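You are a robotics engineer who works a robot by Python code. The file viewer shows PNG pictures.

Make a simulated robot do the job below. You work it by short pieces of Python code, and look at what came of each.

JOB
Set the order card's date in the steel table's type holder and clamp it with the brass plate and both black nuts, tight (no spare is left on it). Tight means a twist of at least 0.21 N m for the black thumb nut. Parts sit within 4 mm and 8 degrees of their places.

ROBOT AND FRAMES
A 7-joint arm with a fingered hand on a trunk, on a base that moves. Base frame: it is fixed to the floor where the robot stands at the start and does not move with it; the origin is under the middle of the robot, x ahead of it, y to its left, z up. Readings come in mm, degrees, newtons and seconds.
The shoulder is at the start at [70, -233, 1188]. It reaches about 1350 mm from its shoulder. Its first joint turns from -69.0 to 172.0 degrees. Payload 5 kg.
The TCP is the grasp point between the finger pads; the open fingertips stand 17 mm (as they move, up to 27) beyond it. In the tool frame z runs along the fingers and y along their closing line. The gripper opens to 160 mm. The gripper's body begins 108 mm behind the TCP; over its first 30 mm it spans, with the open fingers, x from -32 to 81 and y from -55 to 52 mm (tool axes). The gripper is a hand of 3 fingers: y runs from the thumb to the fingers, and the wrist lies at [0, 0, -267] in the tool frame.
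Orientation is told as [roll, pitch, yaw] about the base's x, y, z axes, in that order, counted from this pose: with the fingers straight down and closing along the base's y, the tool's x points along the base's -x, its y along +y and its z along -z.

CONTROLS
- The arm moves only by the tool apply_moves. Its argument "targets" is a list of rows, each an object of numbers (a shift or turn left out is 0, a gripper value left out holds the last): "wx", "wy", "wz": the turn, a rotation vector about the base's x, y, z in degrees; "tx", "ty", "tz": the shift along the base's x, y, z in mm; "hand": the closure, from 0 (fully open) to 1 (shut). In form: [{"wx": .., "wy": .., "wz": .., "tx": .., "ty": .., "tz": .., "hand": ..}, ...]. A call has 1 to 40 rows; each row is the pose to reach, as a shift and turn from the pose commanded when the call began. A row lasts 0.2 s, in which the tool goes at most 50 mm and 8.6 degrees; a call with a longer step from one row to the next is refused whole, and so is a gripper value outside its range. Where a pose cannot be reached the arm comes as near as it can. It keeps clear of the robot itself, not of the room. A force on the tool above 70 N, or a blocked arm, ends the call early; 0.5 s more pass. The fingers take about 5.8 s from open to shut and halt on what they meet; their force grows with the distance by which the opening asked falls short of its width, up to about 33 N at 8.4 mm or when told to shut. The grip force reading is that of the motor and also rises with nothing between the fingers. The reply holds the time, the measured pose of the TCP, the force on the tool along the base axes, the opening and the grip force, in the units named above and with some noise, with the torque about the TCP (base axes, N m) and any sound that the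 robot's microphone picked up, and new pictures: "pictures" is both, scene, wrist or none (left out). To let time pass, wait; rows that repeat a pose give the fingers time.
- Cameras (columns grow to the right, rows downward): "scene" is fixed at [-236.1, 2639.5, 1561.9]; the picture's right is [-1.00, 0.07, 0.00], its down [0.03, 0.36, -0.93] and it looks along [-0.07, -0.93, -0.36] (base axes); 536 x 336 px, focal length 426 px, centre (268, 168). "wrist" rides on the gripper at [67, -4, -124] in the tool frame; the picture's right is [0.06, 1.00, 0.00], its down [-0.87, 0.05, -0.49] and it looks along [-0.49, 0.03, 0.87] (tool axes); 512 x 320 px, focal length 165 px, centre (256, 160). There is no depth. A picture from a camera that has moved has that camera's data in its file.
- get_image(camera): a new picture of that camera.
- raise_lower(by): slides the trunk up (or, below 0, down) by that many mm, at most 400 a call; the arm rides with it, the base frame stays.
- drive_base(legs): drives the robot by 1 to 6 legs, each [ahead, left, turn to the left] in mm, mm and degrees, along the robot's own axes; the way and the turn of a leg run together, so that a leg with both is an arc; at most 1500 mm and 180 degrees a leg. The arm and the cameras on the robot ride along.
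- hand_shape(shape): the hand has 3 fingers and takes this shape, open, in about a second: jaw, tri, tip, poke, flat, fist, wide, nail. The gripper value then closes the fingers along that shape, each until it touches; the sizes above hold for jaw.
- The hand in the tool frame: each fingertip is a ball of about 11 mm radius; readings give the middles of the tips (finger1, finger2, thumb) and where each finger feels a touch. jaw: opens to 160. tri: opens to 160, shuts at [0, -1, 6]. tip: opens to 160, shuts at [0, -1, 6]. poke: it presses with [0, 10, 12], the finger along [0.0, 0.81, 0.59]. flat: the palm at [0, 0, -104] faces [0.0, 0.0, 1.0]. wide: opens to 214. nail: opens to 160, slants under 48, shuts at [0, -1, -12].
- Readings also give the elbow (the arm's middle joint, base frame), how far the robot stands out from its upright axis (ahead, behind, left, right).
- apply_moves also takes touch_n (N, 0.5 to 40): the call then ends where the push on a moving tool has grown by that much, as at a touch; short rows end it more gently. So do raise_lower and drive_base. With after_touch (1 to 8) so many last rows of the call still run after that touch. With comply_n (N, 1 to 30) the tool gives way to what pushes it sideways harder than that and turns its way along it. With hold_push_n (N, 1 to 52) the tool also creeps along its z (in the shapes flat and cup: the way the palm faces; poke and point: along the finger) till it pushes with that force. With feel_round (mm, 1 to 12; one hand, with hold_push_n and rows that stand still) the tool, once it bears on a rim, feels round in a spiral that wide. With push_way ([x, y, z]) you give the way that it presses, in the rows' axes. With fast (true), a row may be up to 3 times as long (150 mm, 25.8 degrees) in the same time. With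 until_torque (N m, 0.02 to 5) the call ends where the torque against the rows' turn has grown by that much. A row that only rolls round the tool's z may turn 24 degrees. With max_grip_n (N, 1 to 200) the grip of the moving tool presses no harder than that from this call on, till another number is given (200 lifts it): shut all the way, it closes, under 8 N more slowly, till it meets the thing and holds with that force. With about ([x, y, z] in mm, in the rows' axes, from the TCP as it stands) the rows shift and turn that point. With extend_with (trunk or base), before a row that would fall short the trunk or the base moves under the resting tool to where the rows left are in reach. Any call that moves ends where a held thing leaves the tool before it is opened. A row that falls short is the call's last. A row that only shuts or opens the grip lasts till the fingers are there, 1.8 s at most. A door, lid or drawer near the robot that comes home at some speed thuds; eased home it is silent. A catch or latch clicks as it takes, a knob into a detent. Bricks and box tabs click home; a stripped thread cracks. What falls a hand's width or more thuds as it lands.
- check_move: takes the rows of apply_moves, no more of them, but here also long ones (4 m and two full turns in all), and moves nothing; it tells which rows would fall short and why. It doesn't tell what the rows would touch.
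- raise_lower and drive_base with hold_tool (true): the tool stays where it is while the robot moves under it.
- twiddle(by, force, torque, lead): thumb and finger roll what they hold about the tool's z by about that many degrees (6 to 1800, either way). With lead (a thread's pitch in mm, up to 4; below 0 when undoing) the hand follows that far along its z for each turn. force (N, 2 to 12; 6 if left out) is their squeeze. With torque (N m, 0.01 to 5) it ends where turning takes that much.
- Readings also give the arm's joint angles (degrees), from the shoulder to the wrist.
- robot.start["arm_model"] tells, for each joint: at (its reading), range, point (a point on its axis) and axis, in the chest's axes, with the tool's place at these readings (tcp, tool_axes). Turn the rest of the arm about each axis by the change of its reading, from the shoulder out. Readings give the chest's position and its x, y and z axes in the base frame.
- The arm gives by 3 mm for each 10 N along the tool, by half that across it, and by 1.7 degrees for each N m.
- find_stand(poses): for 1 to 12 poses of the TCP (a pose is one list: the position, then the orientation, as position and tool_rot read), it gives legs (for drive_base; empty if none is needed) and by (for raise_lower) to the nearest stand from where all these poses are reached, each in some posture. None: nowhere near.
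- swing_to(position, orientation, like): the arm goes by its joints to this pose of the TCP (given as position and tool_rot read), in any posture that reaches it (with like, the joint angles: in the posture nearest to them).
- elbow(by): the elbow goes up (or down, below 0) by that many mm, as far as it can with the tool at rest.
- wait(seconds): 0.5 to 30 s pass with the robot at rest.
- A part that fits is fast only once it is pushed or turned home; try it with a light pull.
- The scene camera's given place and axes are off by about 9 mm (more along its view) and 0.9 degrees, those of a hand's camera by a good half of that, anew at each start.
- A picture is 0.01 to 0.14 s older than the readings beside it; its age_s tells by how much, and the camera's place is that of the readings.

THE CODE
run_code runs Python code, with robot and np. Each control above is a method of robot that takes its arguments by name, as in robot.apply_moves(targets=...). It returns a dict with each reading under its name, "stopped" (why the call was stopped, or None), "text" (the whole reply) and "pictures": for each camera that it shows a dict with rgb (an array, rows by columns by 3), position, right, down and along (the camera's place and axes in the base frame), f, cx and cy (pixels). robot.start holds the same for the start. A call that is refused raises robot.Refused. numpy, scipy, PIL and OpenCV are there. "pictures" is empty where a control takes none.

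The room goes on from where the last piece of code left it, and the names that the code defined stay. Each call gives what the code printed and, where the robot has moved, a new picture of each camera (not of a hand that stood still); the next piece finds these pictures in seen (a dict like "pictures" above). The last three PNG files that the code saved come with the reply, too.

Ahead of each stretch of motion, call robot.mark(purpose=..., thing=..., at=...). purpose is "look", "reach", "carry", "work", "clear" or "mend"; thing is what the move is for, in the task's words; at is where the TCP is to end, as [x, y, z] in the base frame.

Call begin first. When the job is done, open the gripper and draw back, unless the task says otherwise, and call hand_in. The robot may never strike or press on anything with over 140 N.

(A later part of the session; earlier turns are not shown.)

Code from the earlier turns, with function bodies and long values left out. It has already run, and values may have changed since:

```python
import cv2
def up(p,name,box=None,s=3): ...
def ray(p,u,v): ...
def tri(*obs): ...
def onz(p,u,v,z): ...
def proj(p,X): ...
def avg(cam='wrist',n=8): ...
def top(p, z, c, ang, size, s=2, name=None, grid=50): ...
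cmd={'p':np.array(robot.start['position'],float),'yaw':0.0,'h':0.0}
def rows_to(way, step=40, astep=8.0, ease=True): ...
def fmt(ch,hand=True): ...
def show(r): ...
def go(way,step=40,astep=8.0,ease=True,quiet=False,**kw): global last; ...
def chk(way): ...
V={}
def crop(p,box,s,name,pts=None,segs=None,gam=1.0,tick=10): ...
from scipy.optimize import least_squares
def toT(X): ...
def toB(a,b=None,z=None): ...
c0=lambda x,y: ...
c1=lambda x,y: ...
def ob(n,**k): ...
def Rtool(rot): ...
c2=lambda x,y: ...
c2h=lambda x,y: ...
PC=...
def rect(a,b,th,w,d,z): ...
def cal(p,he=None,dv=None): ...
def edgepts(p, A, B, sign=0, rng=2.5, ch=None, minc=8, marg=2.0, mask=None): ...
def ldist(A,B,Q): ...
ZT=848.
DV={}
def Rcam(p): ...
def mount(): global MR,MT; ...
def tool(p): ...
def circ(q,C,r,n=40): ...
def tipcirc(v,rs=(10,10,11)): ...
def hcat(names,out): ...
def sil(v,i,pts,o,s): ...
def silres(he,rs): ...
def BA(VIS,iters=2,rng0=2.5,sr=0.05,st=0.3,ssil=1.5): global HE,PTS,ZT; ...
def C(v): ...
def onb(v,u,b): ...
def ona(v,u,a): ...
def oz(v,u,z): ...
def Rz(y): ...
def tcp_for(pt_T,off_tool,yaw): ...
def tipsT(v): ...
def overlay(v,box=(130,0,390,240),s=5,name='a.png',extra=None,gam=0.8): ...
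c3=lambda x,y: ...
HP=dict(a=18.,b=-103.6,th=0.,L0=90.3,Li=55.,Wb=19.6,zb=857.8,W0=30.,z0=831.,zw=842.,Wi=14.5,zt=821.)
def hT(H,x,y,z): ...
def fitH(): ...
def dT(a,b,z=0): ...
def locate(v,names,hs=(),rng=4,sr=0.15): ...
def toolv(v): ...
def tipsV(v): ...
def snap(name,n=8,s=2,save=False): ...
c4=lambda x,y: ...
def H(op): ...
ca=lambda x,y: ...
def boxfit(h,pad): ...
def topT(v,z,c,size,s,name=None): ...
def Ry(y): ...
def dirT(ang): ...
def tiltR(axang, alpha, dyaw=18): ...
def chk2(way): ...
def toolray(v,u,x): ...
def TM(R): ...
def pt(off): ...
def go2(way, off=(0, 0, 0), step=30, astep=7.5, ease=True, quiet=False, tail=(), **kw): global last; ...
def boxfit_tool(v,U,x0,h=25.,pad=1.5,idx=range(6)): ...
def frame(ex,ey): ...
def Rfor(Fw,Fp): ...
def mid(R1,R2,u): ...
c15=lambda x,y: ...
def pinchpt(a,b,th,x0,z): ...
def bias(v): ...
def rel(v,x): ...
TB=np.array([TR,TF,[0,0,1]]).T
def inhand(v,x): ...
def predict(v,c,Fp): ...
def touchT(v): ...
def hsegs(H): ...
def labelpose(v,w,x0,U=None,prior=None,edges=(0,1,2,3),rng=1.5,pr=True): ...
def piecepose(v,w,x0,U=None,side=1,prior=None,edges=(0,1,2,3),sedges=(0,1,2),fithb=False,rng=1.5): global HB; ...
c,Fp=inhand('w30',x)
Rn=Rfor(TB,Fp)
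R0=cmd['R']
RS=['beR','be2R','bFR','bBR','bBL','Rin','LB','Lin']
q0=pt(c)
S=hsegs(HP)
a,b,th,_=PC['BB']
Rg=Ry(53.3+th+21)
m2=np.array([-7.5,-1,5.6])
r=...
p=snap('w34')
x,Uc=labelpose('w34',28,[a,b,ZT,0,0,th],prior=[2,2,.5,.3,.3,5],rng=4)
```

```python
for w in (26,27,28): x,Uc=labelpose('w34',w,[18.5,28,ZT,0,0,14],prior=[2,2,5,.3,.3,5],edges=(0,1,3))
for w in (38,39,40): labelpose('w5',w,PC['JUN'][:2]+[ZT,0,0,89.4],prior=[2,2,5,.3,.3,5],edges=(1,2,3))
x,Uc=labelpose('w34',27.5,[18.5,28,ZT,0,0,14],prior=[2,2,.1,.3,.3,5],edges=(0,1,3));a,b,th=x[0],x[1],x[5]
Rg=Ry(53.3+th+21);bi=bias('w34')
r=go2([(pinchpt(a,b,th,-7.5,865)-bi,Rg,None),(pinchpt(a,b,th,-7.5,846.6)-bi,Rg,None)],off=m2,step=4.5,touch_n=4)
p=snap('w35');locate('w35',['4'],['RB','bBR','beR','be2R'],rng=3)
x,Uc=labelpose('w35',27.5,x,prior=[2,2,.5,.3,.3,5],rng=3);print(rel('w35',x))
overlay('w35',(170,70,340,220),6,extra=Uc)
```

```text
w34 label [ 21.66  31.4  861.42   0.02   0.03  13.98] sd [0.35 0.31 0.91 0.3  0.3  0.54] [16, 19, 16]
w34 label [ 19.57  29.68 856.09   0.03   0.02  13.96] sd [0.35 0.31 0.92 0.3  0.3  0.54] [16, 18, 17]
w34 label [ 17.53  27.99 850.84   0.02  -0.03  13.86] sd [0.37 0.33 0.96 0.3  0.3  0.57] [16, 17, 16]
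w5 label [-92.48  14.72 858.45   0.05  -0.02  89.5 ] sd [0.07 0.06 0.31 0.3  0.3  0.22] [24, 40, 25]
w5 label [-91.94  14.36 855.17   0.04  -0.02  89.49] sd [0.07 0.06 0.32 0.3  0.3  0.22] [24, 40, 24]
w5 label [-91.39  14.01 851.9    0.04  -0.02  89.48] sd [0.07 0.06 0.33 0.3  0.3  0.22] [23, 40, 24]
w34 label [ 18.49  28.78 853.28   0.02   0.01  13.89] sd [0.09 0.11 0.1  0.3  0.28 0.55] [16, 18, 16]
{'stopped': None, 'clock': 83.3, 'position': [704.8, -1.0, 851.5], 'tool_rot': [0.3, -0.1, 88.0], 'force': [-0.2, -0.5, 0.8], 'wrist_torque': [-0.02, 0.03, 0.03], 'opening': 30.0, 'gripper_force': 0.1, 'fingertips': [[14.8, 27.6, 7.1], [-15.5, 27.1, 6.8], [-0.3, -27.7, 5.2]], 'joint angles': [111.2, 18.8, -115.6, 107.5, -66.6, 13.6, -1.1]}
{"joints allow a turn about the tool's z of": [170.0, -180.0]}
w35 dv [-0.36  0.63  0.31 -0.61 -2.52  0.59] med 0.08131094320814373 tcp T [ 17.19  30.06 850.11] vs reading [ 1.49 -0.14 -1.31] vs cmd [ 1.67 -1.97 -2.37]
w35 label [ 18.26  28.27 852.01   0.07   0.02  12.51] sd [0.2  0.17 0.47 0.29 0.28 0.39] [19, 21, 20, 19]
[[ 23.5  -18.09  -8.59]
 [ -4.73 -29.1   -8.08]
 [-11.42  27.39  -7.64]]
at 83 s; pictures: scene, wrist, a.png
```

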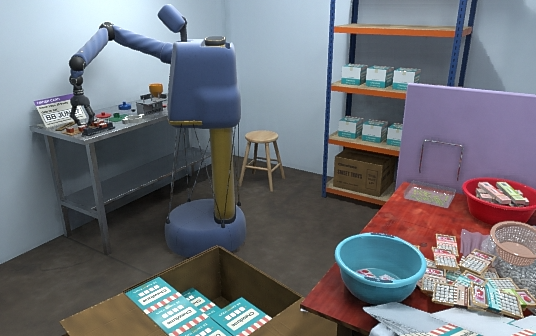

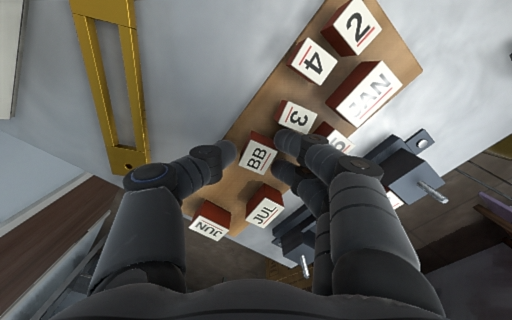

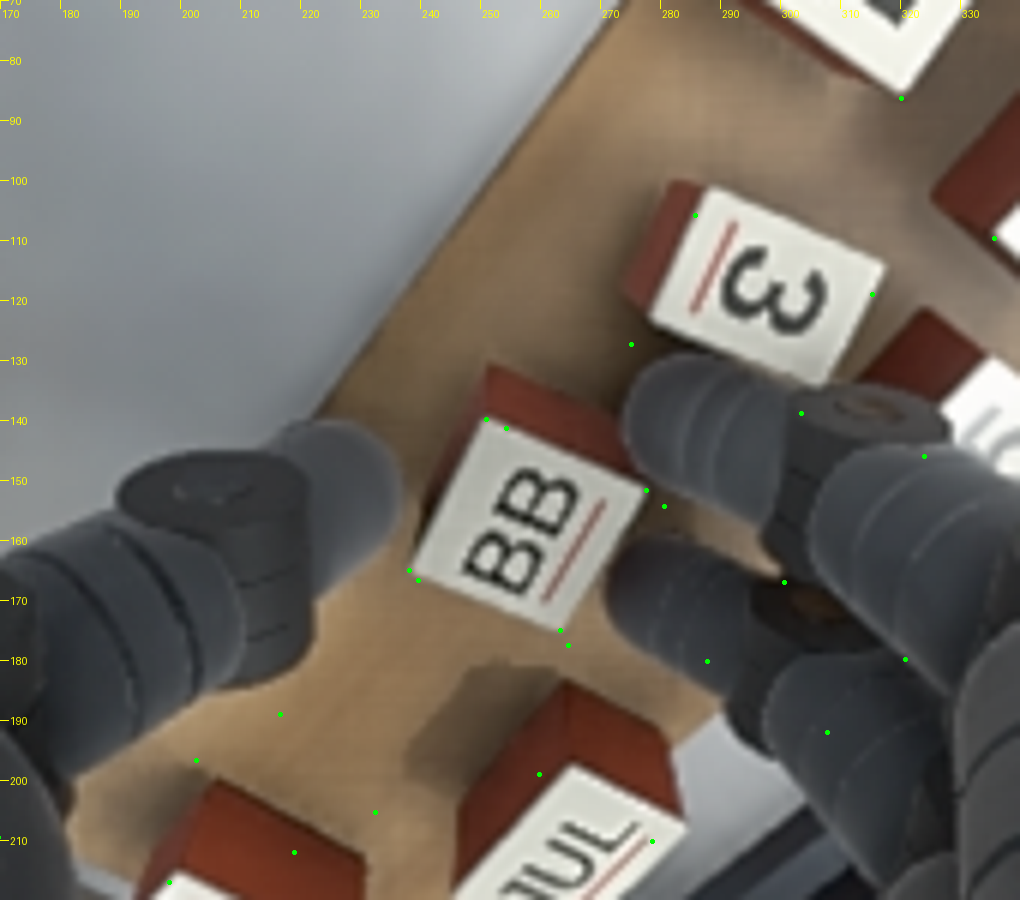

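```python
t=pt(m2)+dirT(th)*6.3+dirT(th+90)*1.5+[0,0,0.6]
r=go2([(t,None,H(27))],off=m2,step=3,tail=(1.0,),max_grip_n=20)
robot.mark(purpose='carry',thing='type piece BB',at=toB(-13,-100,861).tolist())
r=go2([(cmd['p']+dT(-1,0,14),None,1.0)],step=6)
p=snap('w36');crop(p,(205,105,315,205),10,'a.png',gam=0.7)
```

```text
{'stopped': None, 'clock': 85.8, 'position': [704.9, -9.6, 853.4], 'tool_rot': [0.2, -0.2, 87.9], 'force': [0.1, -0.7, 0.1], 'wrist_torque': [-0.02, -0.01, 0.01], 'opening': 11.8, 'gripper_force': 13.9, 'fingertips': [[15.1, 6.2, 5.3], [-14.7, 22.1, 6.7], [-0.4, -17.2, 4.6]], 'joint angles': [111.3, 19.5, -115.7, 107.9, -66.6, 13.5, -1.4]}
{'touch': [[7.7, 3.3, 5.0], [-12.1, 14.2, 6.2], [-4.1, -9.8, 5.5]], "joints allow a turn about the tool's z of": [170.0, -180.0]}
{'stopped': None, 'clock': 87.0, 'position': [705.3, -7.4, 867.3], 'tool_rot': [0.2, -0.2, 87.9], 'force': [0.1, -0.1, -0.8], 'wrist_torque': [0.0, 0.02, -0.03], 'opening': 12.2, 'gripper_force': 14.5, 'fingertips': [[15.1, 6.2, 5.3], [-14.7, 22.1, 6.7], [-0.4, -17.2, 4.6]], 'joint angles': [112.6, 19.4, -115.7, 108.1, -66.7, 14.8, -1.2]}
{'touch': [[6.8, 3.1, 4.6], [-11.8, 13.8, 6.0], [-3.8, -9.6, 5.3]], "joints allow a turn about the tool's z of": [170.0, -180.0]}
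at 87 s; pictures: scene, wrist, a.png
```

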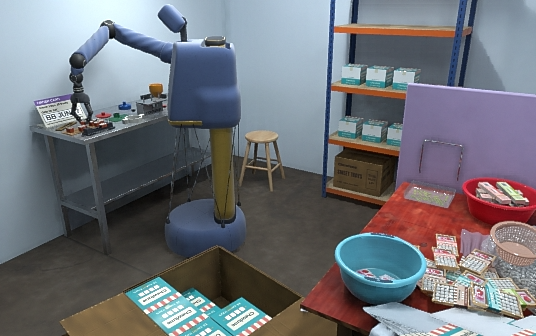

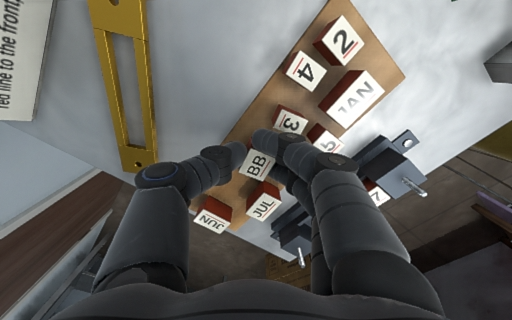

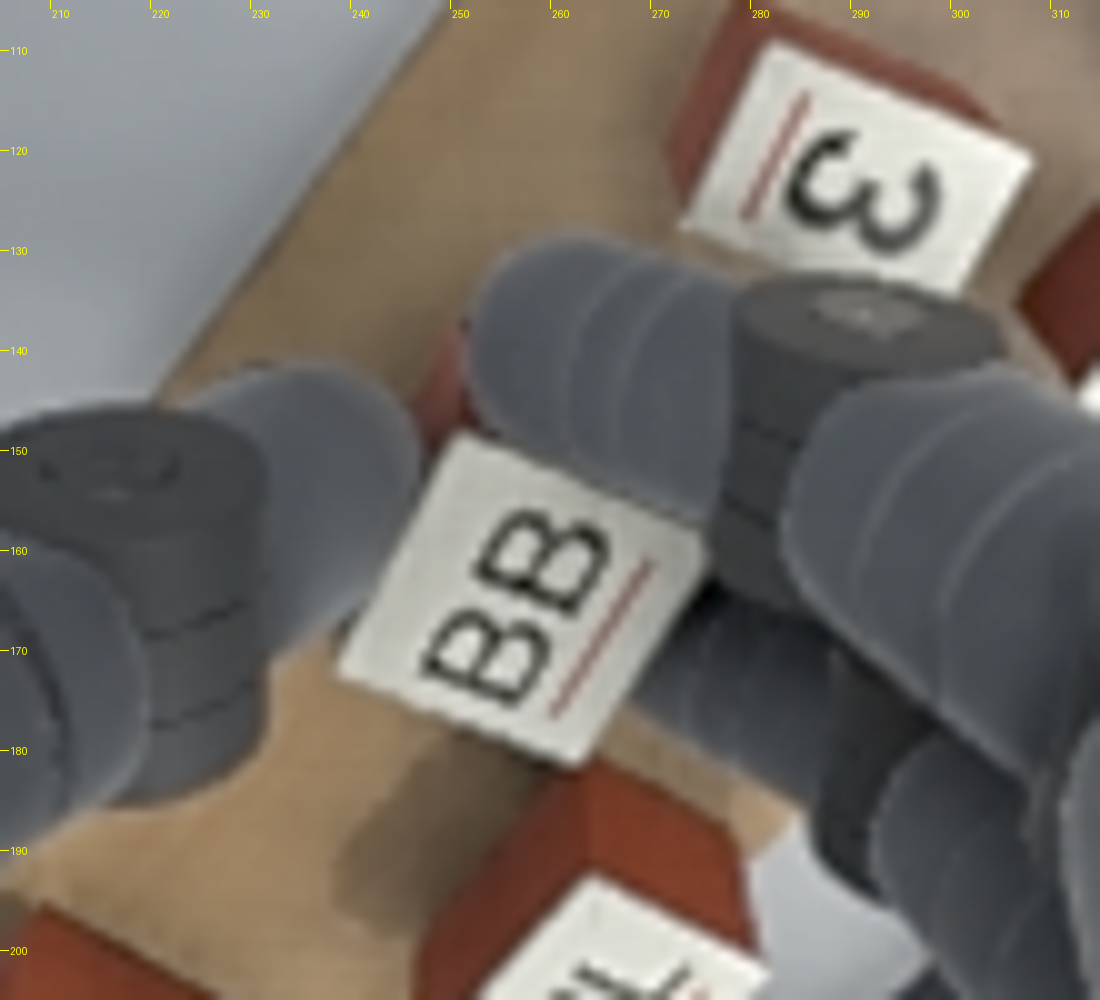

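```python
o,R=toolv('w36');x0=np.r_[toT(o+R@np.array([-7.5,2,-2])),2,0,12]
x,Uc=piecepose('w36',27.7,x0,U=np.array([(263,182),(277,158.5),(251,148),(238.5,172)]),side=2,sedges=(),prior=[3,3,2,5,5,10]);print(rel('w36',x))
crop(V['w36'],(230,125,290,190),16,'a.png',gam=0.6,pts=Uc,tick=5)
for ry in (-4,0,4):
  for rx in (0,3,6):
    xx,U_=piecepose('w36',27.7,np.r_[x[:3],rx,ry,x[5]],side=2,sedges=(),prior=[3,3,2,.01,.01,10]);print(rx,ry,U_[6])
```

```text
w36 piece [ 14.02  27.41 866.16   1.82  -0.03  12.1   24.29] sd [0.45 0.35 0.95 1.15 0.85 0.48 0.1 ] [18, 19, 18, 18]
[[ 24.19   5.83  -4.62]
 [  2.79 -20.33  -5.02]
 [  0.89  21.5   -4.46]]
w36 piece [ 14.7   27.97 867.62   0.    -4.    13.    24.29] sd [0.31 0.26 0.66 0.01 0.01 0.54 0.1 ] [17, 20, 18, 18]
0 -4 [252.02 136.6 ]
w36 piece [ 15.21  28.36 868.75   3.    -4.    12.39  24.29] sd [0.29 0.24 0.61 0.01 0.01 0.51 0.1 ] [17, 20, 18, 18]
3 -4 [251.01 136.14]
w36 piece [ 15.82  28.81 870.02   6.    -4.    11.66  24.29] sd [0.29 0.24 0.59 0.01 0.01 0.55 0.1 ] [17, 20, 18, 18]
6 -4 [250.07 135.62]
w36 piece [ 13.67  27.15 865.4    0.     0.    12.54  24.29] sd [0.24 0.2  0.5  0.01 0.01 0.42 0.1 ] [18, 19, 18, 18]
0 0 [251.58 137.99]
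w36 piece [ 14.16  27.5  866.44   3.    -0.    11.82  24.29] sd [0.24 0.2  0.49 0.01 0.01 0.43 0.1 ] [18, 19, 18, 18]
3 0 [250.65 137.5 ]
w36 piece [ 14.7   27.89 867.6    6.    -0.    11.19  24.29] sd [0.27 0.23 0.57 0.01 0.01 0.51 0.1 ] [18, 19, 19, 17]
6 0 [249.71 137.01]
w36 piece [ 12.67  26.34 863.21  -0.     4.    12.01  24.29] sd [0.27 0.22 0.58 0.01 0.01 0.49 0.1 ] [18, 19, 18, 17]
0 4 [251.11 139.39]
w36 piece [ 13.16  26.7  864.26   3.     4.    11.47  24.29] sd [0.29 0.24 0.62 0.01 0.01 0.52 0.1 ] [18, 19, 19, 17]
3 4 [250.15 138.88]
w36 piece [ 13.71  27.12 865.47   6.     4.    10.98  24.29] sd [0.34 0.27 0.71 0.01 0.01 0.62 0.1 ] [18, 18, 19, 17]
6 4 [249.18 138.37]
at 87 s; pictures: a.png
```

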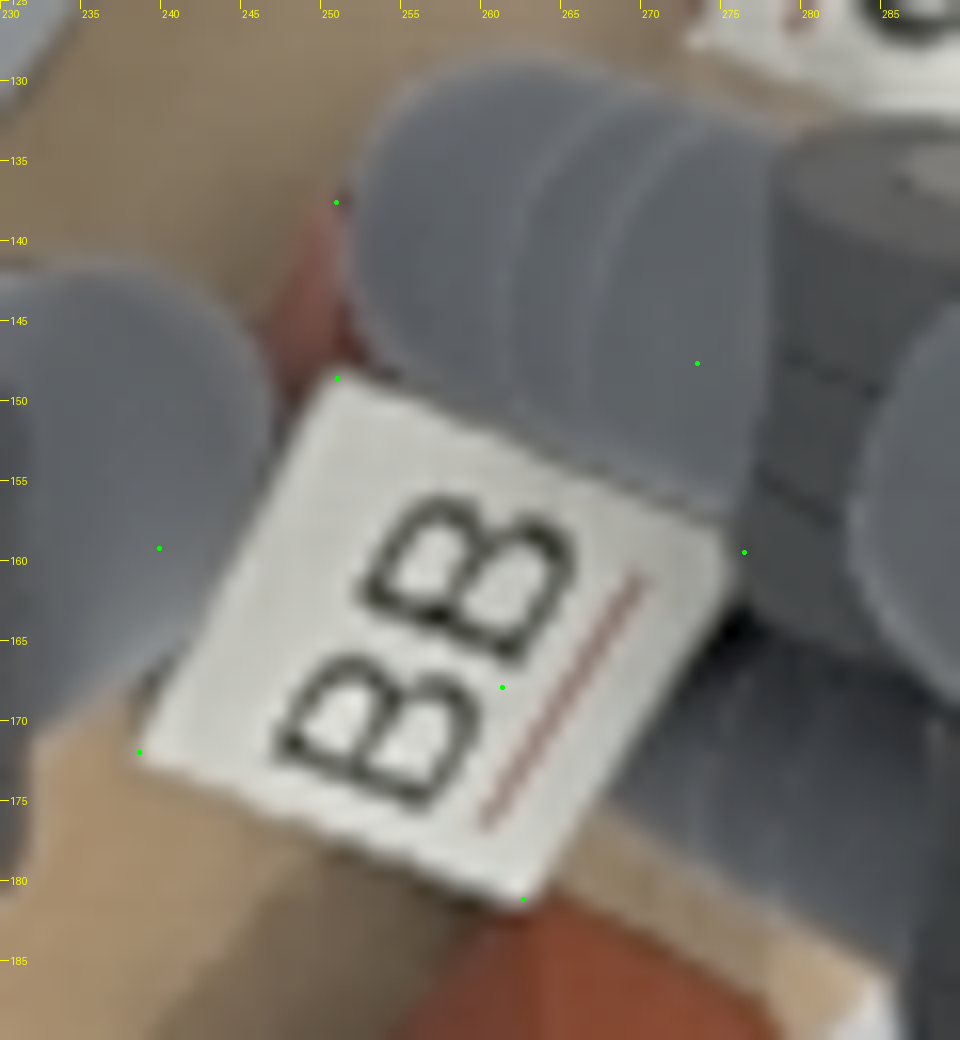

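```python
x,U_=piecepose('w36',27.7,np.r_[x[:3],2.3,-0.6,x[5]],side=2,sedges=(),prior=[3,3,2,.01,.01,10])
c,Fp=inhand('w36',x);Rn=Rfor(TB,Fp);R0=cmd['R']
r=go2([(toB(14,15,882),mid(R0,Rn,.1),1.0),(toB(2,-55,888),mid(R0,Rn,.6),1.0),(toB(-14,-98,884),Rn,1.0),(toB(-17,-103.2,873.5),Rn,1.0)],off=c,step=18)
p=snap('w37');locate('w37',[],['beR','be2R','bFR','bBR','Rin','RB','LB','bBL','Lout'],rng=2.5)
x,Uc=labelpose('w37',27.7,predict('w37',c,Fp),prior=[2,2,.5,1,.5,2],rng=3);print(rel('w37',x))
S=hsegs(HP);crop(p,(180,10,370,215),6,'a.png',gam=0.7,pts=Uc,segs=[proj(C('w37'),S[n]) for n in ['beR','bFR','bBR','Rin','woF','woB','Lin','LB','Lout','bBL']])
```

```text
w36 piece [ 14.19  27.54 866.52   2.3   -0.6   12.05  24.29] sd [0.24 0.2  0.49 0.01 0.01 0.42 0.1 ] [18, 19, 18, 18]
{'stopped': None, 'clock': 89.3, 'position': [617.2, 95.7, 874.4], 'tool_rot': [2.2, -1.6, 75.8], 'force': [0.4, -0.6, -0.2], 'wrist_torque': [-0.01, -0.01, 0.0], 'opening': 11.9, 'gripper_force': 14.4, 'fingertips': [[14.4, 6.1, 5.5], [-14.7, 22.1, 6.7], [-0.4, -17.2, 4.6]], 'joint angles': [110.6, 12.8, -108.6, 113.1, -67.2, 14.2, 24.1]}
{'touch': [[6.9, 3.2, 5.1], [-12.2, 14.2, 6.4], [-3.6, -10.4, 4.1]], "joints allow a turn about the tool's z of": [150.0, -200.0]}
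w37 dv [-1.72 -0.32 -0.1   2.47 -6.62  1.16] med 0.08056835142022756 tcp T [ -7.34 -98.85 872.23] vs reading [ 1.88 -1.01 -2.05] vs cmd [ 1.97 -1.5  -1.49]
w37 label [ -14.71 -104.65  872.47   -0.61    2.65   -0.3 ] sd [0.27 0.16 0.44 0.69 0.61 0.47] [16, 19, 18, 18]
[[ 23.01   5.49  -5.25]
 [  2.29 -20.5   -5.36]
 [  0.39  21.33  -5.19]]
at 89 s; pictures: scene, wrist, a.png
```

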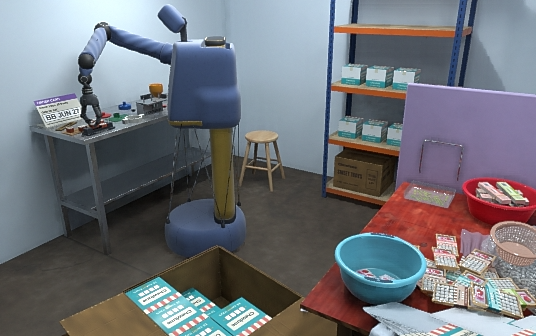

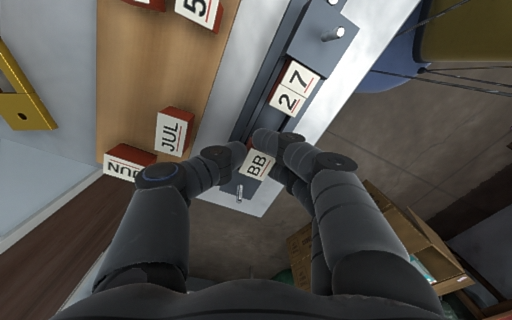

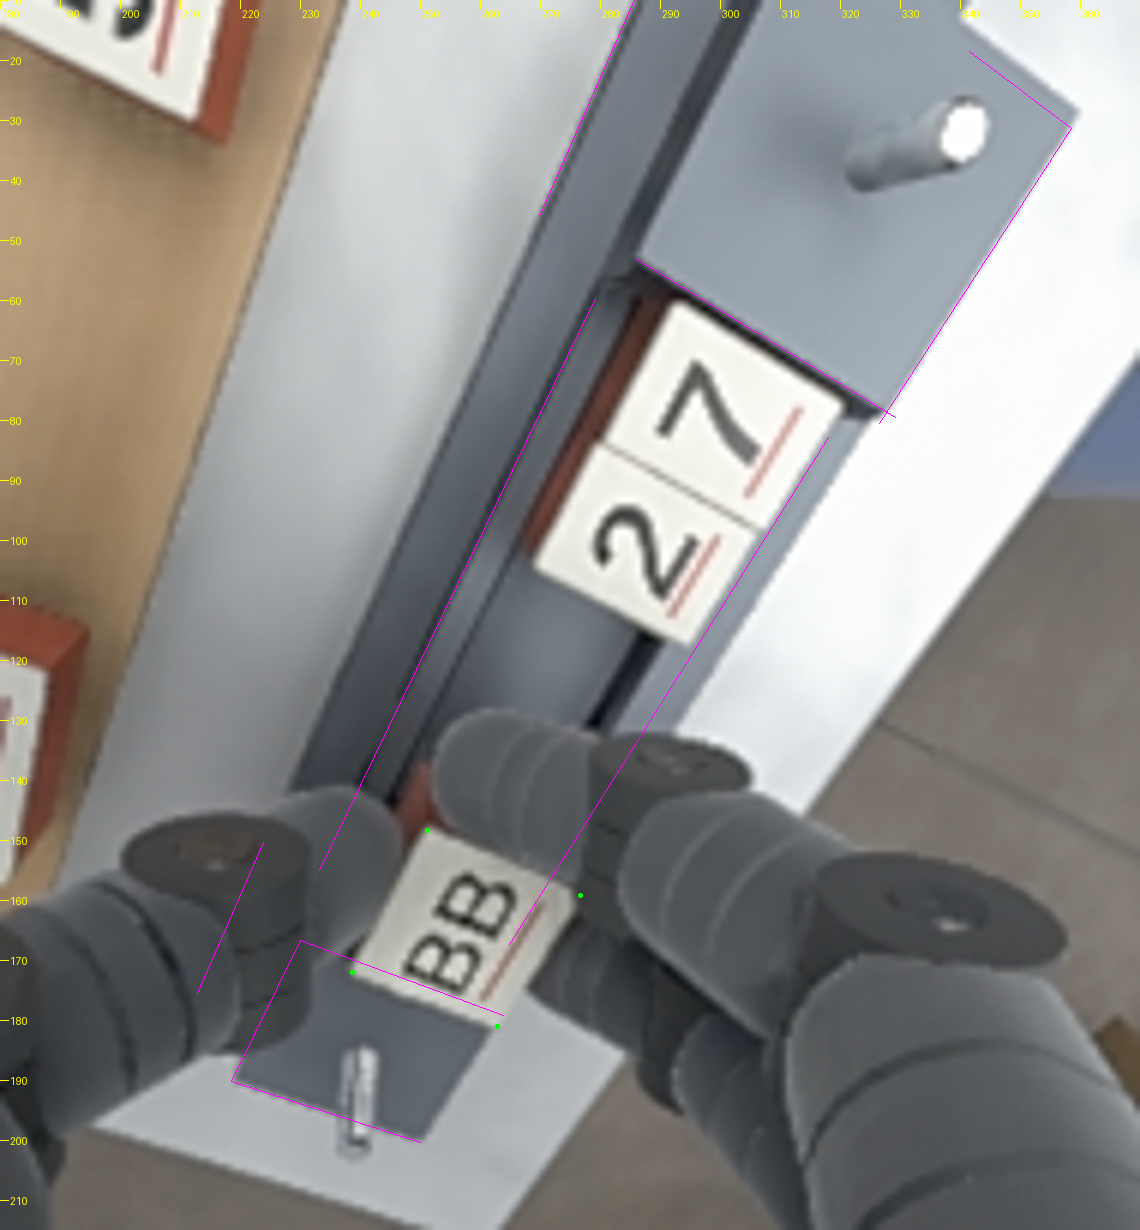

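```python
def handmask(v):
    p=V[v];o,R=tool(p);q=cal(p);m=np.zeros((320,512),np.uint8)
    for t,sg,r in zip(p['tips'],(1,1,-1),(12,12,13)):
        P=[t,t+[0,sg*17,-23],[t[0],sg*(45+0.5*abs(t[1])),-56],[t[0],sg*45,-95]];rr=[r,17,19,19]
        for k in range(3):
            for u in np.linspace(0,1,6):
                Cc=o+R@(np.array(P[k])*(1-u)+np.array(P[k+1])*u);U=circ(q,Cc,rr[k]*(1-u)+rr[k+1]*u)
                cv2.fillConvexPoly(m,np.clip(U,-2000,2000).round().astype(np.int32),1)
    return m
def locate(v,names,hs=(),rng=3,sr=0.12,pts=()):
    dv=np.zeros(6);S=hsegs(HP);mk=handmask(v)
    for it in range(4):
        q=cal(V[v],dv=dv);E=[];rg=[rng,2,1.4,1.2][it]
        for n in names:
            X=toB(rect(*PC[n][:3],PC[n][3]-.76,25.24,ZT));U=proj(q,X)
            for i in range(4):
                Q=edgepts(V[v],U[i],U[(i+1)%4],-1,rg,ch=[0,0.3,0.7],minc=15,mask=mk)
                if len(Q):E.append((X[[i,(i+1)%4]],Q,0.37,n))
        for n in hs:
            Q=edgepts(V[v],*proj(q,S[n]),0,rg,minc=8,mask=mk)
            if len(Q):E.append((S[n],Q,0,n))
        def res(x):
            q=cal(V[v],dv=x);r=np.concatenate([ldist(*proj(q,X),Q)-b for X,Q,b,n in E])/0.5
            r=np.sign(r)*np.sqrt(np.log1p(r*r))*0.5
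            return np.r_[r,x[:3]/sr,x[3:]/1.5,np.ravel([(proj(q,toB(np.array(X)))-u)/0.4 for X,u in pts])]
        dv=least_squares(res,dv).x
    DV[v]=dv;o,R=toolv(v);q=C(v)
    print(v,'dv',dv,'tcp T',toT(o),'vs cmd',toT(o)-toT(V[v]['cmd']['p']),[(n,len(Q),round(float(np.median(ldist(*proj(q,X),Q)-b)),1)) for X,Q,b,n in E])
LS=['Rin','RB','RF','Rout','Lout','LF','woBr','wiFr','bbBr']
locate('w37',[],LS,rng=2.5)
x,Uc=labelpose('w37',27.7,predict('w37',c,Fp),prior=[2,2,.5,.5,.5,2],rng=3)
labelpose('w37',18,[44,-103.5,858.8,0,0,0],prior=[2,2,.3,.3,.3,2],edges=(0,2,3))
labelpose('w37',18,[62.2,-104,858.8,0,0,0],prior=[2,2,.3,.3,.3,2],edges=(0,1,2));
```

```text
w37 dv [ 0.07  0.04 -0.    0.96 -0.51 -0.47] tcp T [ -7.99 -98.42 874.37] vs cmd [ 1.33 -1.08  0.65] [('Rin', 12, 0.4), ('RB', 44, 0.0), ('RF', 46, -0.1), ('Rout', 21, -0.1), ('Lout', 22, -0.2), ('LF', 18, 0.1), ('woBr', 25, 0.1), ('wiFr', 15, -0.1), ('bbBr', 35, 0.0)]
w37 label [ -15.35 -104.25  874.32   -0.16    0.89   -0.11] sd [0.24 0.15 0.43 0.44 0.61 0.45] [16, 19, 18, 18]
w37 label [  44.47 -103.66  858.82   -0.02    0.01   -0.4 ] sd [0.09 0.1  0.28 0.29 0.3  0.52] [15, 15, 20]
w37 label [  62.59 -104.3   858.84   -0.02   -0.     -0.15] sd [0.06 0.1  0.28 0.29 0.3  0.39] [17, 23, 18]
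at 89 s; pictures: none, as the robot has not moved
```

```python
q0=pt(c)
r=go2([(q0+dT(-0.5,0.2,-2),None,1.0),(q0+dT(-2,0.1,-12),None,1.0),(q0+dT(-6.0,0,-13.6),None,1.0),(q0+dT(-6.1,0,-14.6),None,1.0)],off=c,step=2,touch_n=6,ease=False)
p=snap('w38');locate('w38',[],LS,rng=2.5)
x,Uc=labelpose('w38',27.7,predict('w38',c,Fp),prior=[2,2,.5,2,2,2]);print(tipsV('w38'),np.array(r['force'])@TB)
S=hsegs(HP);crop(p,(200,70,330,215),7,'a.png',gam=0.7,pts=Uc,segs=[proj(C('w38'),S[n]) for n in ['woF','woB','Lin','LB','Lout']])
```

```text
{'stopped': "stopped in row 9: the force on the tool changed by as much as was asked; the commanded pose now lies on the row's line, as far along as the tool got", 'clock': 91.8, 'position': [620.4, 101.3, 860.8], 'tool_rot': [2.3, -1.7, 75.8], 'force': [0.0, -0.7, 0.8], 'wrist_torque': [0.03, -0.01, 0.0], 'opening': 12.6, 'gripper_force': 20.1, 'fingertips': [[15.1, 5.1, 5.3], [-14.9, 21.3, 6.4], [-0.4, -17.2, 4.6]], 'joint angles': [109.5, 12.2, -109.0, 112.2, -66.9, 13.4, 23.6]}
{'touch': [[6.6, 3.0, 4.9], [-11.6, 14.9, 6.4], [-3.2, -9.9, 4.2]], "joints allow a turn about the tool's z of": [150.0, -200.0], 'stopped in row 9': "the force on the tool changed by as much as was asked; the commanded pose now lies on the row's line, as far along as the tool got"}
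w38 dv [ 0.11  0.06  0.01  0.63 -0.23 -0.91] tcp T [-14.16 -98.6  861.41] vs cmd [ 0.52 -1.27  1.28] [('Rin', 34, 0.2), ('RB', 35, -0.0), ('RF', 55, -0.0), ('Rout', 13, -0.3), ('Lout', 26, -0.2), ('LF', 19, 0.0), ('woBr', 29, 0.1), ('wiFr', 19, -0.1), ('bbBr', 39, 0.1)]
w38 label [ -21.88 -104.56  861.38   -2.06    1.37    0.09] sd [0.26 0.16 0.46 0.97 0.65 0.48] [18, 19, 18, 18]
[[   1.68  -97.77  855.91]
 [ -19.78 -124.28  856.35]
 [ -21.2   -83.12  856.1 ]] [0.56 0.42 0.8 ]
at 92 s; pictures: scene, wrist, a.png
```

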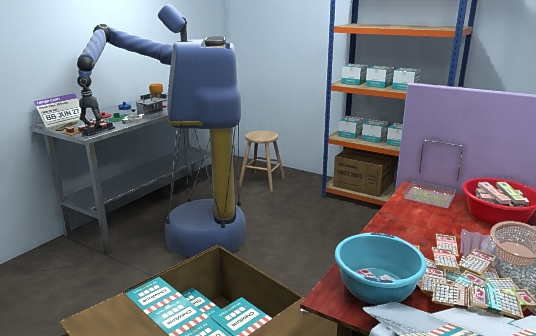

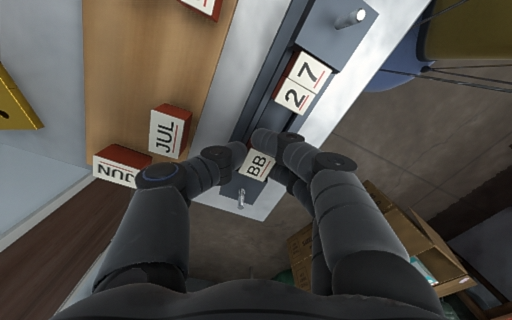

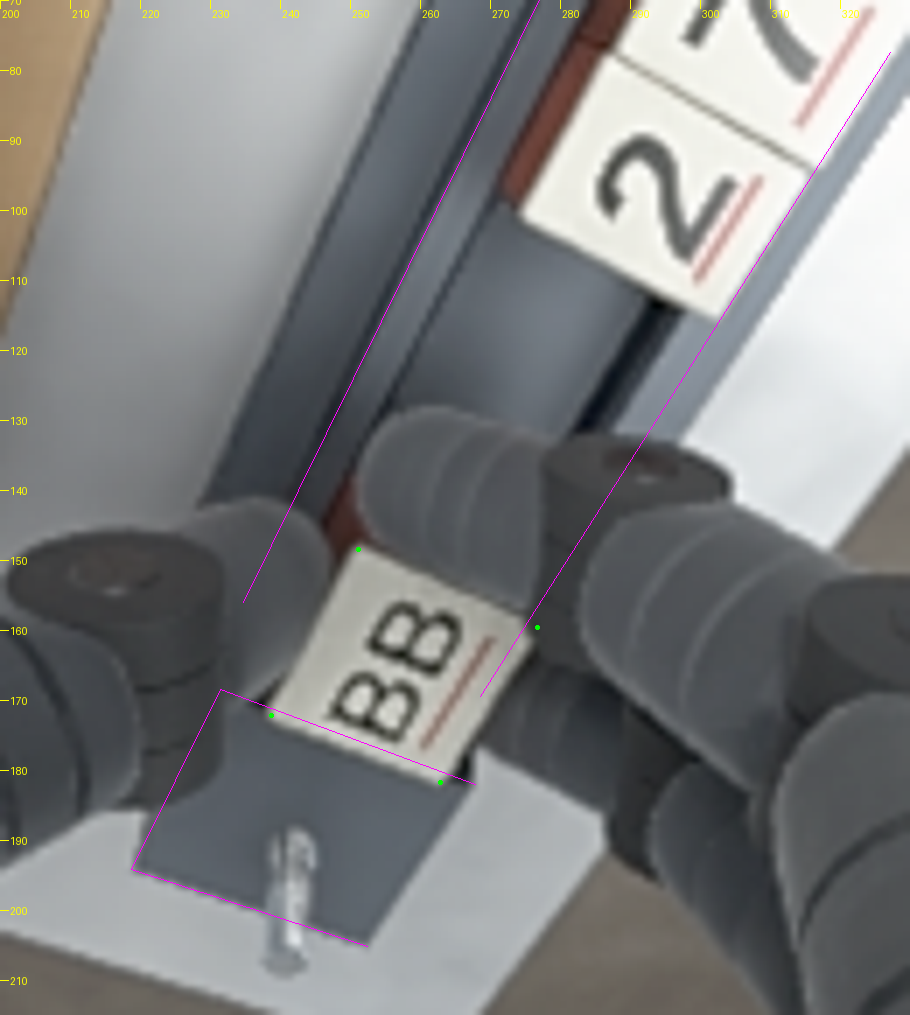

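```python
robot.mark(purpose='clear',thing='type piece BB',at=(cmd['p']+[0,0,22]).tolist())
r=go2([(None,None,None)],tail=(H(34),))
p=snap('w39');locate('w39',[],LS,rng=2.5)
xB,Uc=labelpose('w39',27.7,[-21,-104,858.8,0,0,0],prior=[2,2,3,.3,.3,2],rng=3)
xB,Uc=labelpose('w39',27.7,[-21,-104,858.8,0,0,0],prior=[2,2,.1,.3,.3,2],rng=3)
x2,U2=labelpose('w39',18,[44,-103.5,858.8,0,0,0],prior=[2,2,.1,.3,.3,2],edges=(0,2,3))
crop(p,(200,50,340,215),7,'a.png',gam=0.7,pts=np.vstack([Uc,U2]))
xj,_=labelpose('w37',39.7,[-35,-20,853.3,0,0,0],prior=[4,4,.1,.3,.3,9],rng=8)
```

```text
{'stopped': None, 'clock': 93.3, 'position': [620.7, 99.2, 860.2], 'tool_rot': [2.3, -1.7, 75.8], 'force': [0.2, -1.0, 1.9], 'wrist_torque': [-0.04, 0.03, 0.0], 'opening': 33.9, 'gripper_force': 0.0, 'fingertips': [[14.7, 25.0, 5.9], [-15.2, 27.5, 6.4], [-0.5, -28.9, 4.7]], 'joint angles': [109.5, 12.3, -109.1, 112.2, -66.9, 13.3, 23.6]}
{'mean force': [0.16, -0.24, 0.82], 'touch': [[8.8, 25.7, 17.0], None, None], "joints allow a turn about the tool's z of": [150.0, -200.0]}
w39 dv [ 0.09  0.07 -0.02  0.87 -0.33 -0.64] tcp T [-13.26 -97.78 861.08] vs cmd [ 1.42 -0.46  0.94] [('Rin', 16, 0.5), ('RB', 36, 0.0), ('RF', 55, -0.0), ('Rout', 15, -0.2), ('Lout', 25, -0.2), ('LF', 19, 0.1), ('woBr', 33, 0.0), ('wiFr', 21, -0.0), ('bbBr', 39, 0.0)]
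w39 label [ -20.51 -103.54  859.61    0.04    0.08    0.28] sd [0.29 0.18 0.52 0.29 0.29 0.41] [17, 19, 18, 17]
w39 label [ -20.93 -103.79  858.83   -0.05    0.25    0.27] sd [0.09 0.08 0.1  0.29 0.35 0.42] [17, 19, 18, 17]
w39 label [  44.46 -103.67  858.81   -0.06    0.01   -0.41] sd [0.07 0.06 0.1  0.29 0.3  0.43] [17, 18, 22]
w37 label [-32.42 -20.96 853.28  -0.08  -0.05   4.87] sd [0.09 0.06 0.1  0.28 0.24 0.27] [26, 22, 27, 19]
at 93 s; pictures: scene, wrist, a.png
```

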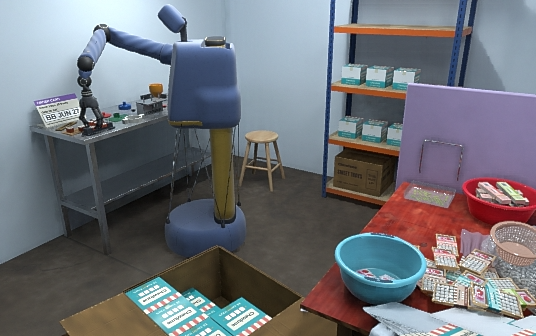

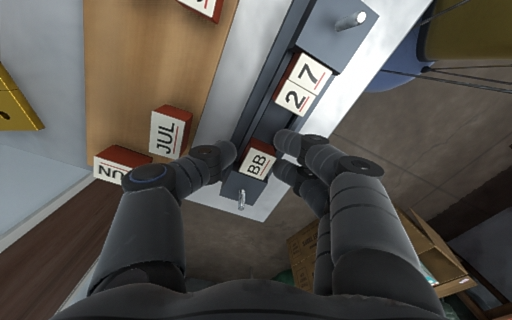

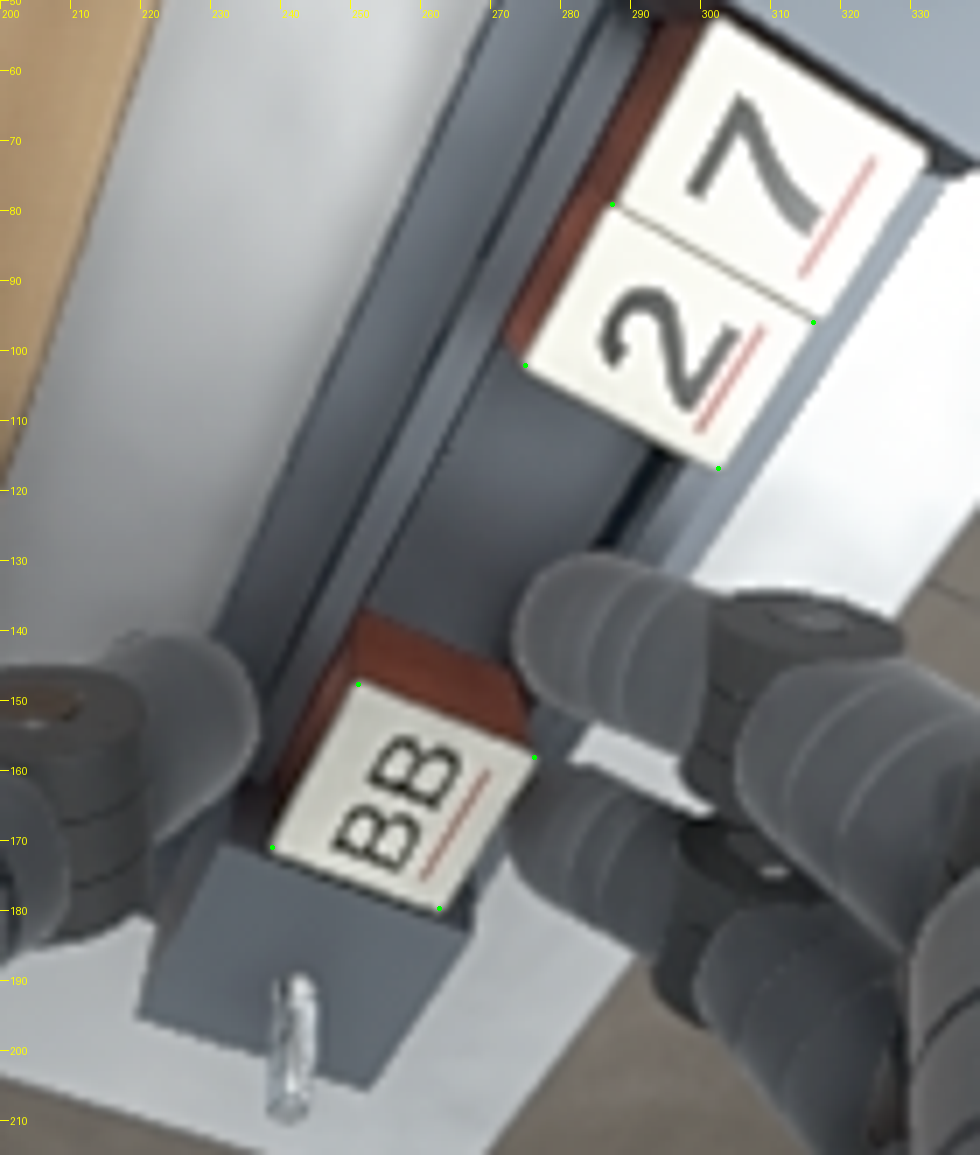

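```python
PC['JUL'][:3]=[xj[0],xj[1],xj[5]]
a,b,th,_=PC['JUN'];Rg=Ry(53.3+th);m0=np.array([0,-0.7,5.6]);R0=cmd['R']
robot.mark(purpose='reach',thing='type piece JUN',at=(toB(a,b,847)-TM(Rg)@m0).tolist())
r=go2([(pt(m0)+[0,0,20],None,None),(pt(m0)+dT(-10,30,30),mid(R0,Rg,.2),None),(toB(a+10,b-12,882),mid(R0,Rg,.9),None),(toB(a,b,869),Rg,None)],off=m0,step=20)
p=snap('w40')
x,Uc=labelpose('w40',39.7,[a,b,ZT,0,0,th],prior=[3,3,2,.3,.3,5],rng=4);print(tipsV('w40'),rel('w40',x))
crop(p,(190,80,340,200),6,'a.png',gam=0.7,pts=Uc)
```

```text
{'stopped': None, 'clock': 96.2, 'position': [754.8, 94.5, 875.7], 'tool_rot': [0.2, 0.1, 142.7], 'force': [-0.1, -0.3, -0.3], 'wrist_torque': [-0.03, 0.01, 0.02], 'opening': 33.5, 'gripper_force': 0.1, 'fingertips': [[15.3, 27.9, 7.7], [-15.2, 27.5, 6.4], [-0.5, -28.9, 4.7]], 'joint angles': [115.3, 6.7, -120.3, 95.6, -61.1, 22.2, -54.8]}
{"joints allow a turn about the tool's z of": [230.0, -130.0]}
w40 label [-92.6   12.86 851.1    0.06   0.26  89.3 ] sd [0.06 0.25 0.57 0.3  0.4  0.3 ] [25, 18, 26, 16]
[[ -62.26   28.14  868.5 ]
 [ -63.06   -2.35  869.79]
 [-119.27   13.08  871.2 ]] [[ 15.57 -30.13  17.51]
 [-14.94 -29.7   18.65]
 [ -0.21  26.7   20.07]]
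at 96 s; pictures: scene, wrist, a.png
```

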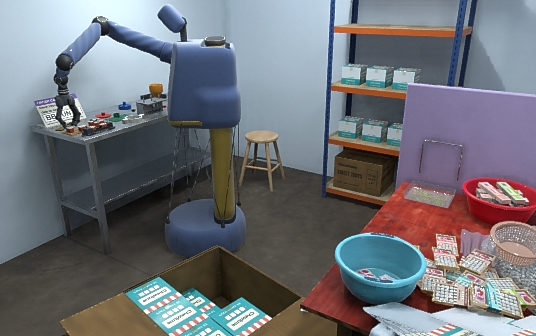

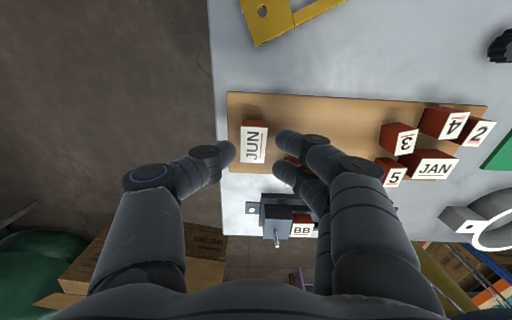

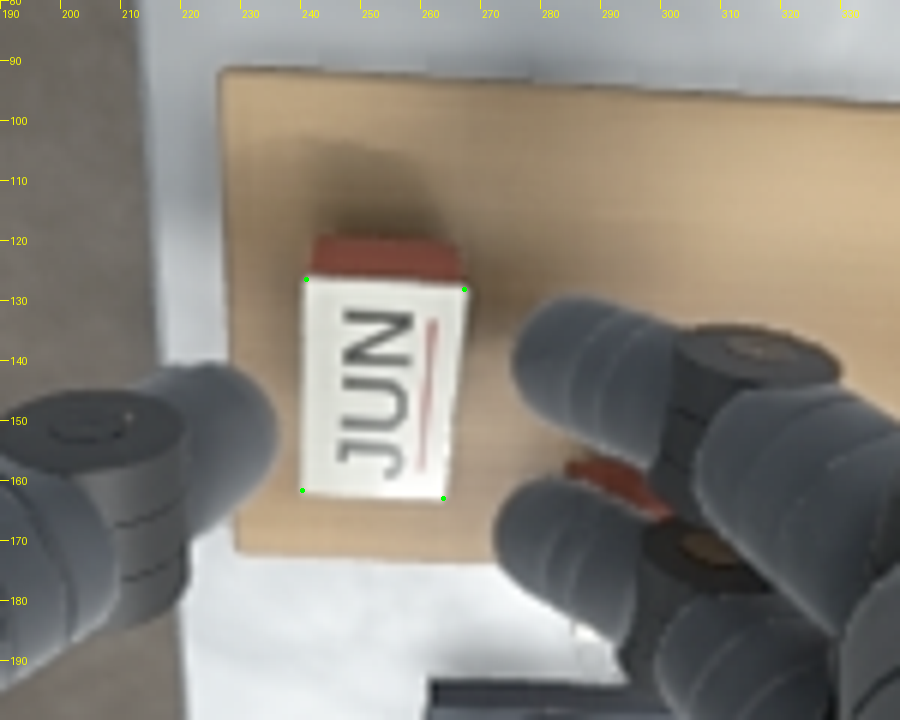

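```python
t=pt(m0)+dT(-1.5,0.7);t[2]=846.2
r=go2([(t+[0,0,14],None,H(31)),(t,None,H(30))],off=m0,step=6,tail=(1.0,),max_grip_n=18)
robot.mark(purpose='carry',thing='type piece JUN',at=toB(14.2,-104,860).tolist())
r=go2([(cmd['p']+[0,0,14],None,1.0)],step=6)
p=snap('w41');o,R=toolv('w41')
x,Uc=piecepose('w41',39.7,np.r_[toT(o+R@np.array([0,0,-1])),0,0,89.4],rng=5,prior=[3,3,2,5,5,5]);print(rel('w41',x))
crop(V['w41'],(215,105,305,195),10,'a.png',gam=0.7,pts=Uc)
```

```text
{'stopped': None, 'clock': 98.7, 'position': [755.4, 94.6, 851.1], 'tool_rot': [0.2, 0.1, 142.6], 'force': [-0.6, 0.1, -0.8], 'wrist_torque': [0.01, 0.0, -0.04], 'opening': 21.1, 'gripper_force': 18.1, 'fingertips': [[15.4, 19.8, 6.3], [-14.4, 20.9, 5.8], [-0.1, -21.9, 3.6]], 'joint angles': [113.5, 6.4, -120.8, 95.2, -60.4, 20.6, -54.8]}
{'touch': [[14.7, 12.7, 6.1], [-14.8, 13.4, 5.9], [-0.1, -13.3, 5.3]], "joints allow a turn about the tool's z of": [230.0, -130.0]}
{'stopped': None, 'clock': 99.9, 'position': [754.8, 95.1, 866.0], 'tool_rot': [0.2, 0.2, 142.6], 'force': [0.1, -0.5, -0.6], 'wrist_torque': [0.01, -0.02, 0.01], 'opening': 21.1, 'gripper_force': 17.5, 'fingertips': [[15.4, 19.8, 6.3], [-14.4, 20.9, 5.8], [-0.1, -21.9, 3.6]], 'joint angles': [114.5, 6.6, -120.3, 95.3, -61.1, 21.4, -54.8]}
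{'touch': [[15.1, 13.2, 5.8], [-14.8, 12.3, 5.9], [-0.1, -13.5, 5.8]], "joints allow a turn about the tool's z of": [230.0, -130.0]}
w41 piece [-91.93  12.22 866.64  -0.49  -0.3   89.85  24.29] sd [0.06 0.17 0.35 1.07 0.33 0.28 0.1 ] [28, 22, 28, 19, 4, 12, 0]
[[ 15.9  -20.54  -6.91]
 [-13.91 -21.27  -6.32]
 [  0.93  21.34  -3.95]]
at 100 s; pictures: scene, wrist, a.png
```

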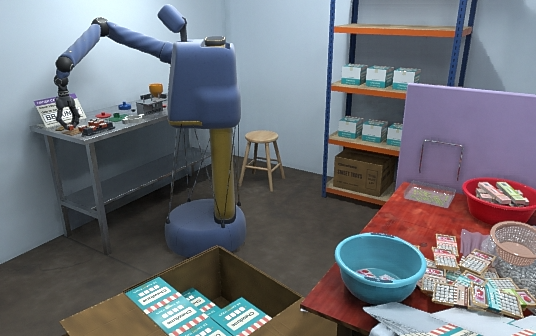

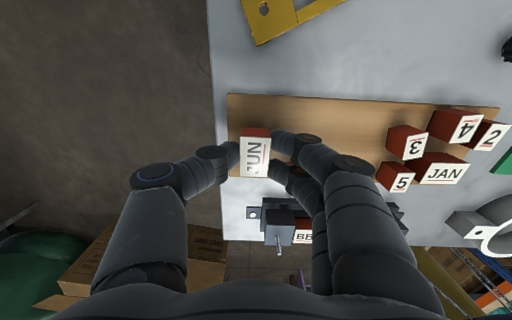

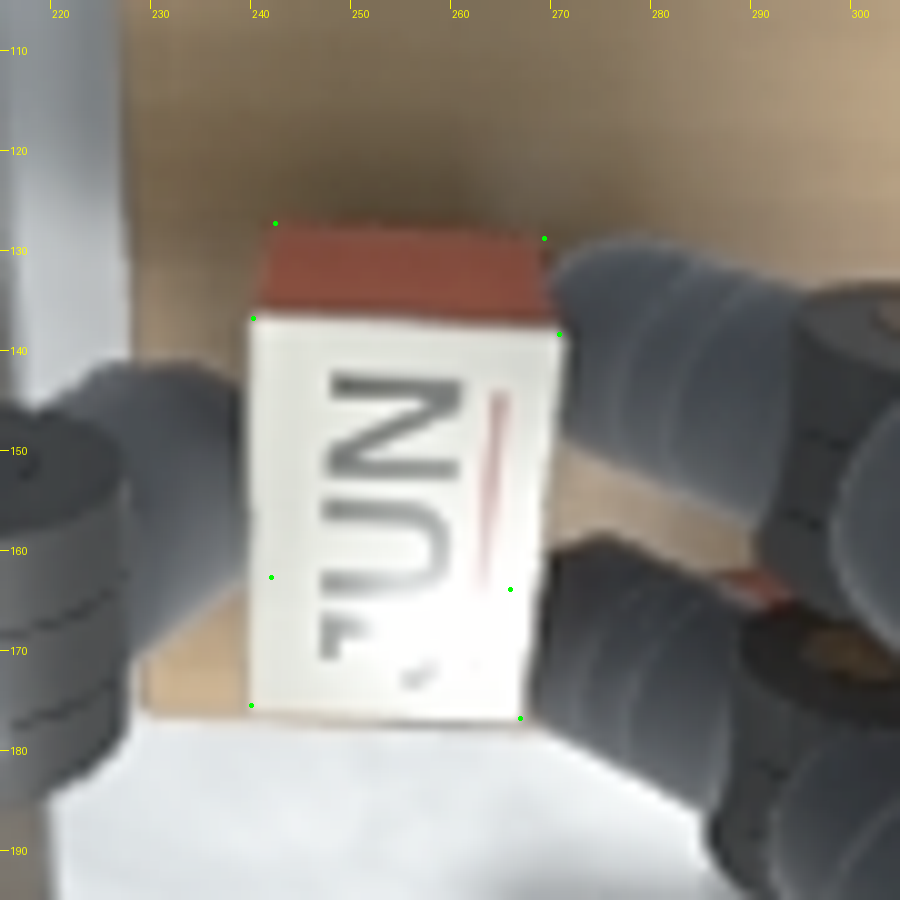

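```python
g=V['w41']['rgb'].astype(int)
for row in (129,131,134): print(row,g[row,238:246,1],g[row,264:273,1])
x,Uc=piecepose('w41',39.7,np.r_[x[:3],3,0,x[5]],prior=[3,3,2,1,5,5]);print(Uc[5:7])
c,Fp=inhand('w41',x);Rn=Rfor(TB,Fp);R0=cmd['R']
r=go2([(toB(-88,8,886),mid(R0,Rn,.1),1.0),(toB(-60,-12,896),mid(R0,Rn,.35),1.0),(toB(8,-90,898),mid(R0,Rn,.95),1.0),(toB(13.4,-102.8,889),Rn,1.0)],off=c,step=18)
p=snap('w42');MS=['beR','be2R','bFR','bBR','Rin','LB','LF','Lout','bBL','btB'];locate('w42',[],MS,rng=2.5)
x,Uc=piecepose('w42',39.7,predict('w42',c,Fp),prior=[2,2,1,2,1,2],rng=3);print(rel('w42',x))
S=hsegs(HP);crop(p,(190,30,330,220),6,'a.png',gam=0.7,pts=Uc,segs=[proj(C('w42'),S[n]) for n in MS])
```

```text
129 [60 61 58 53 50 46 46 46] [46 47 46 48 51 48 48 50 53]
131 [64 63 61 59 48 46 47 46] [45 44 44 45 47 39 50 66 58]
134 [70 68 63 52 48 48 48 48] [47 46 45 45 47 46 40 40 42]
w41 piece [-91.91  12.26 866.71   0.56  -0.38  89.73  24.3 ] sd [0.06 0.17 0.36 1.02 0.33 0.28 0.1 ] [28, 22, 28, 19, 4, 11, 0]
[[269.03 128.69]
 [242.13 127.37]]
{'stopped': None, 'clock': 103.1, 'position': [596.9, 80.4, 890.2], 'tool_rot': [1.0, -0.3, 52.8], 'force': [-0.8, -0.8, -0.5], 'wrist_torque': [0.02, -0.02, 0.02], 'opening': 21.1, 'gripper_force': 17.7, 'fingertips': [[15.4, 19.8, 6.3], [-14.4, 20.9, 5.8], [-0.1, -21.9, 3.6]], 'joint angles': [110.6, 14.2, -105.7, 116.7, -70.9, 13.5, 49.2]}
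{'touch': [[14.6, 12.6, 5.5], [-14.6, 12.8, 6.0], [-0.2, -13.6, 4.5]], "joints allow a turn about the tool's z of": [120.0, -230.0]}
w42 dv [ 0.05  0.   -0.02  0.15 -0.8  -0.68] tcp T [  16.26 -104.56  890.62] vs cmd [ 2.13 -1.19  2.13] [('beR', 12, -0.0), ('be2R', 13, 0.0), ('bFR', 36, -0.0), ('bBR', 37, 0.1), ('Rin', 17, 0.4), ('LB', 14, 0.1), ('LF', 8, 0.1), ('Lout', 19, -0.1), ('bBL', 12, -0.2), ('btB', 43, -0.0)]
w42 piece [  15.91 -103.94  891.76   -0.78    0.29   -0.3    24.3 ] sd [0.18 0.06 0.4  0.75 0.4  0.25 0.1 ] [29, 22, 29, 5, 4, 6, 5]
[[ 15.67 -20.51  -7.33]
 [-14.14 -21.48  -6.8 ]
 [  0.35  21.27  -4.9 ]]
at 103 s; pictures: scene, wrist, a.png
```

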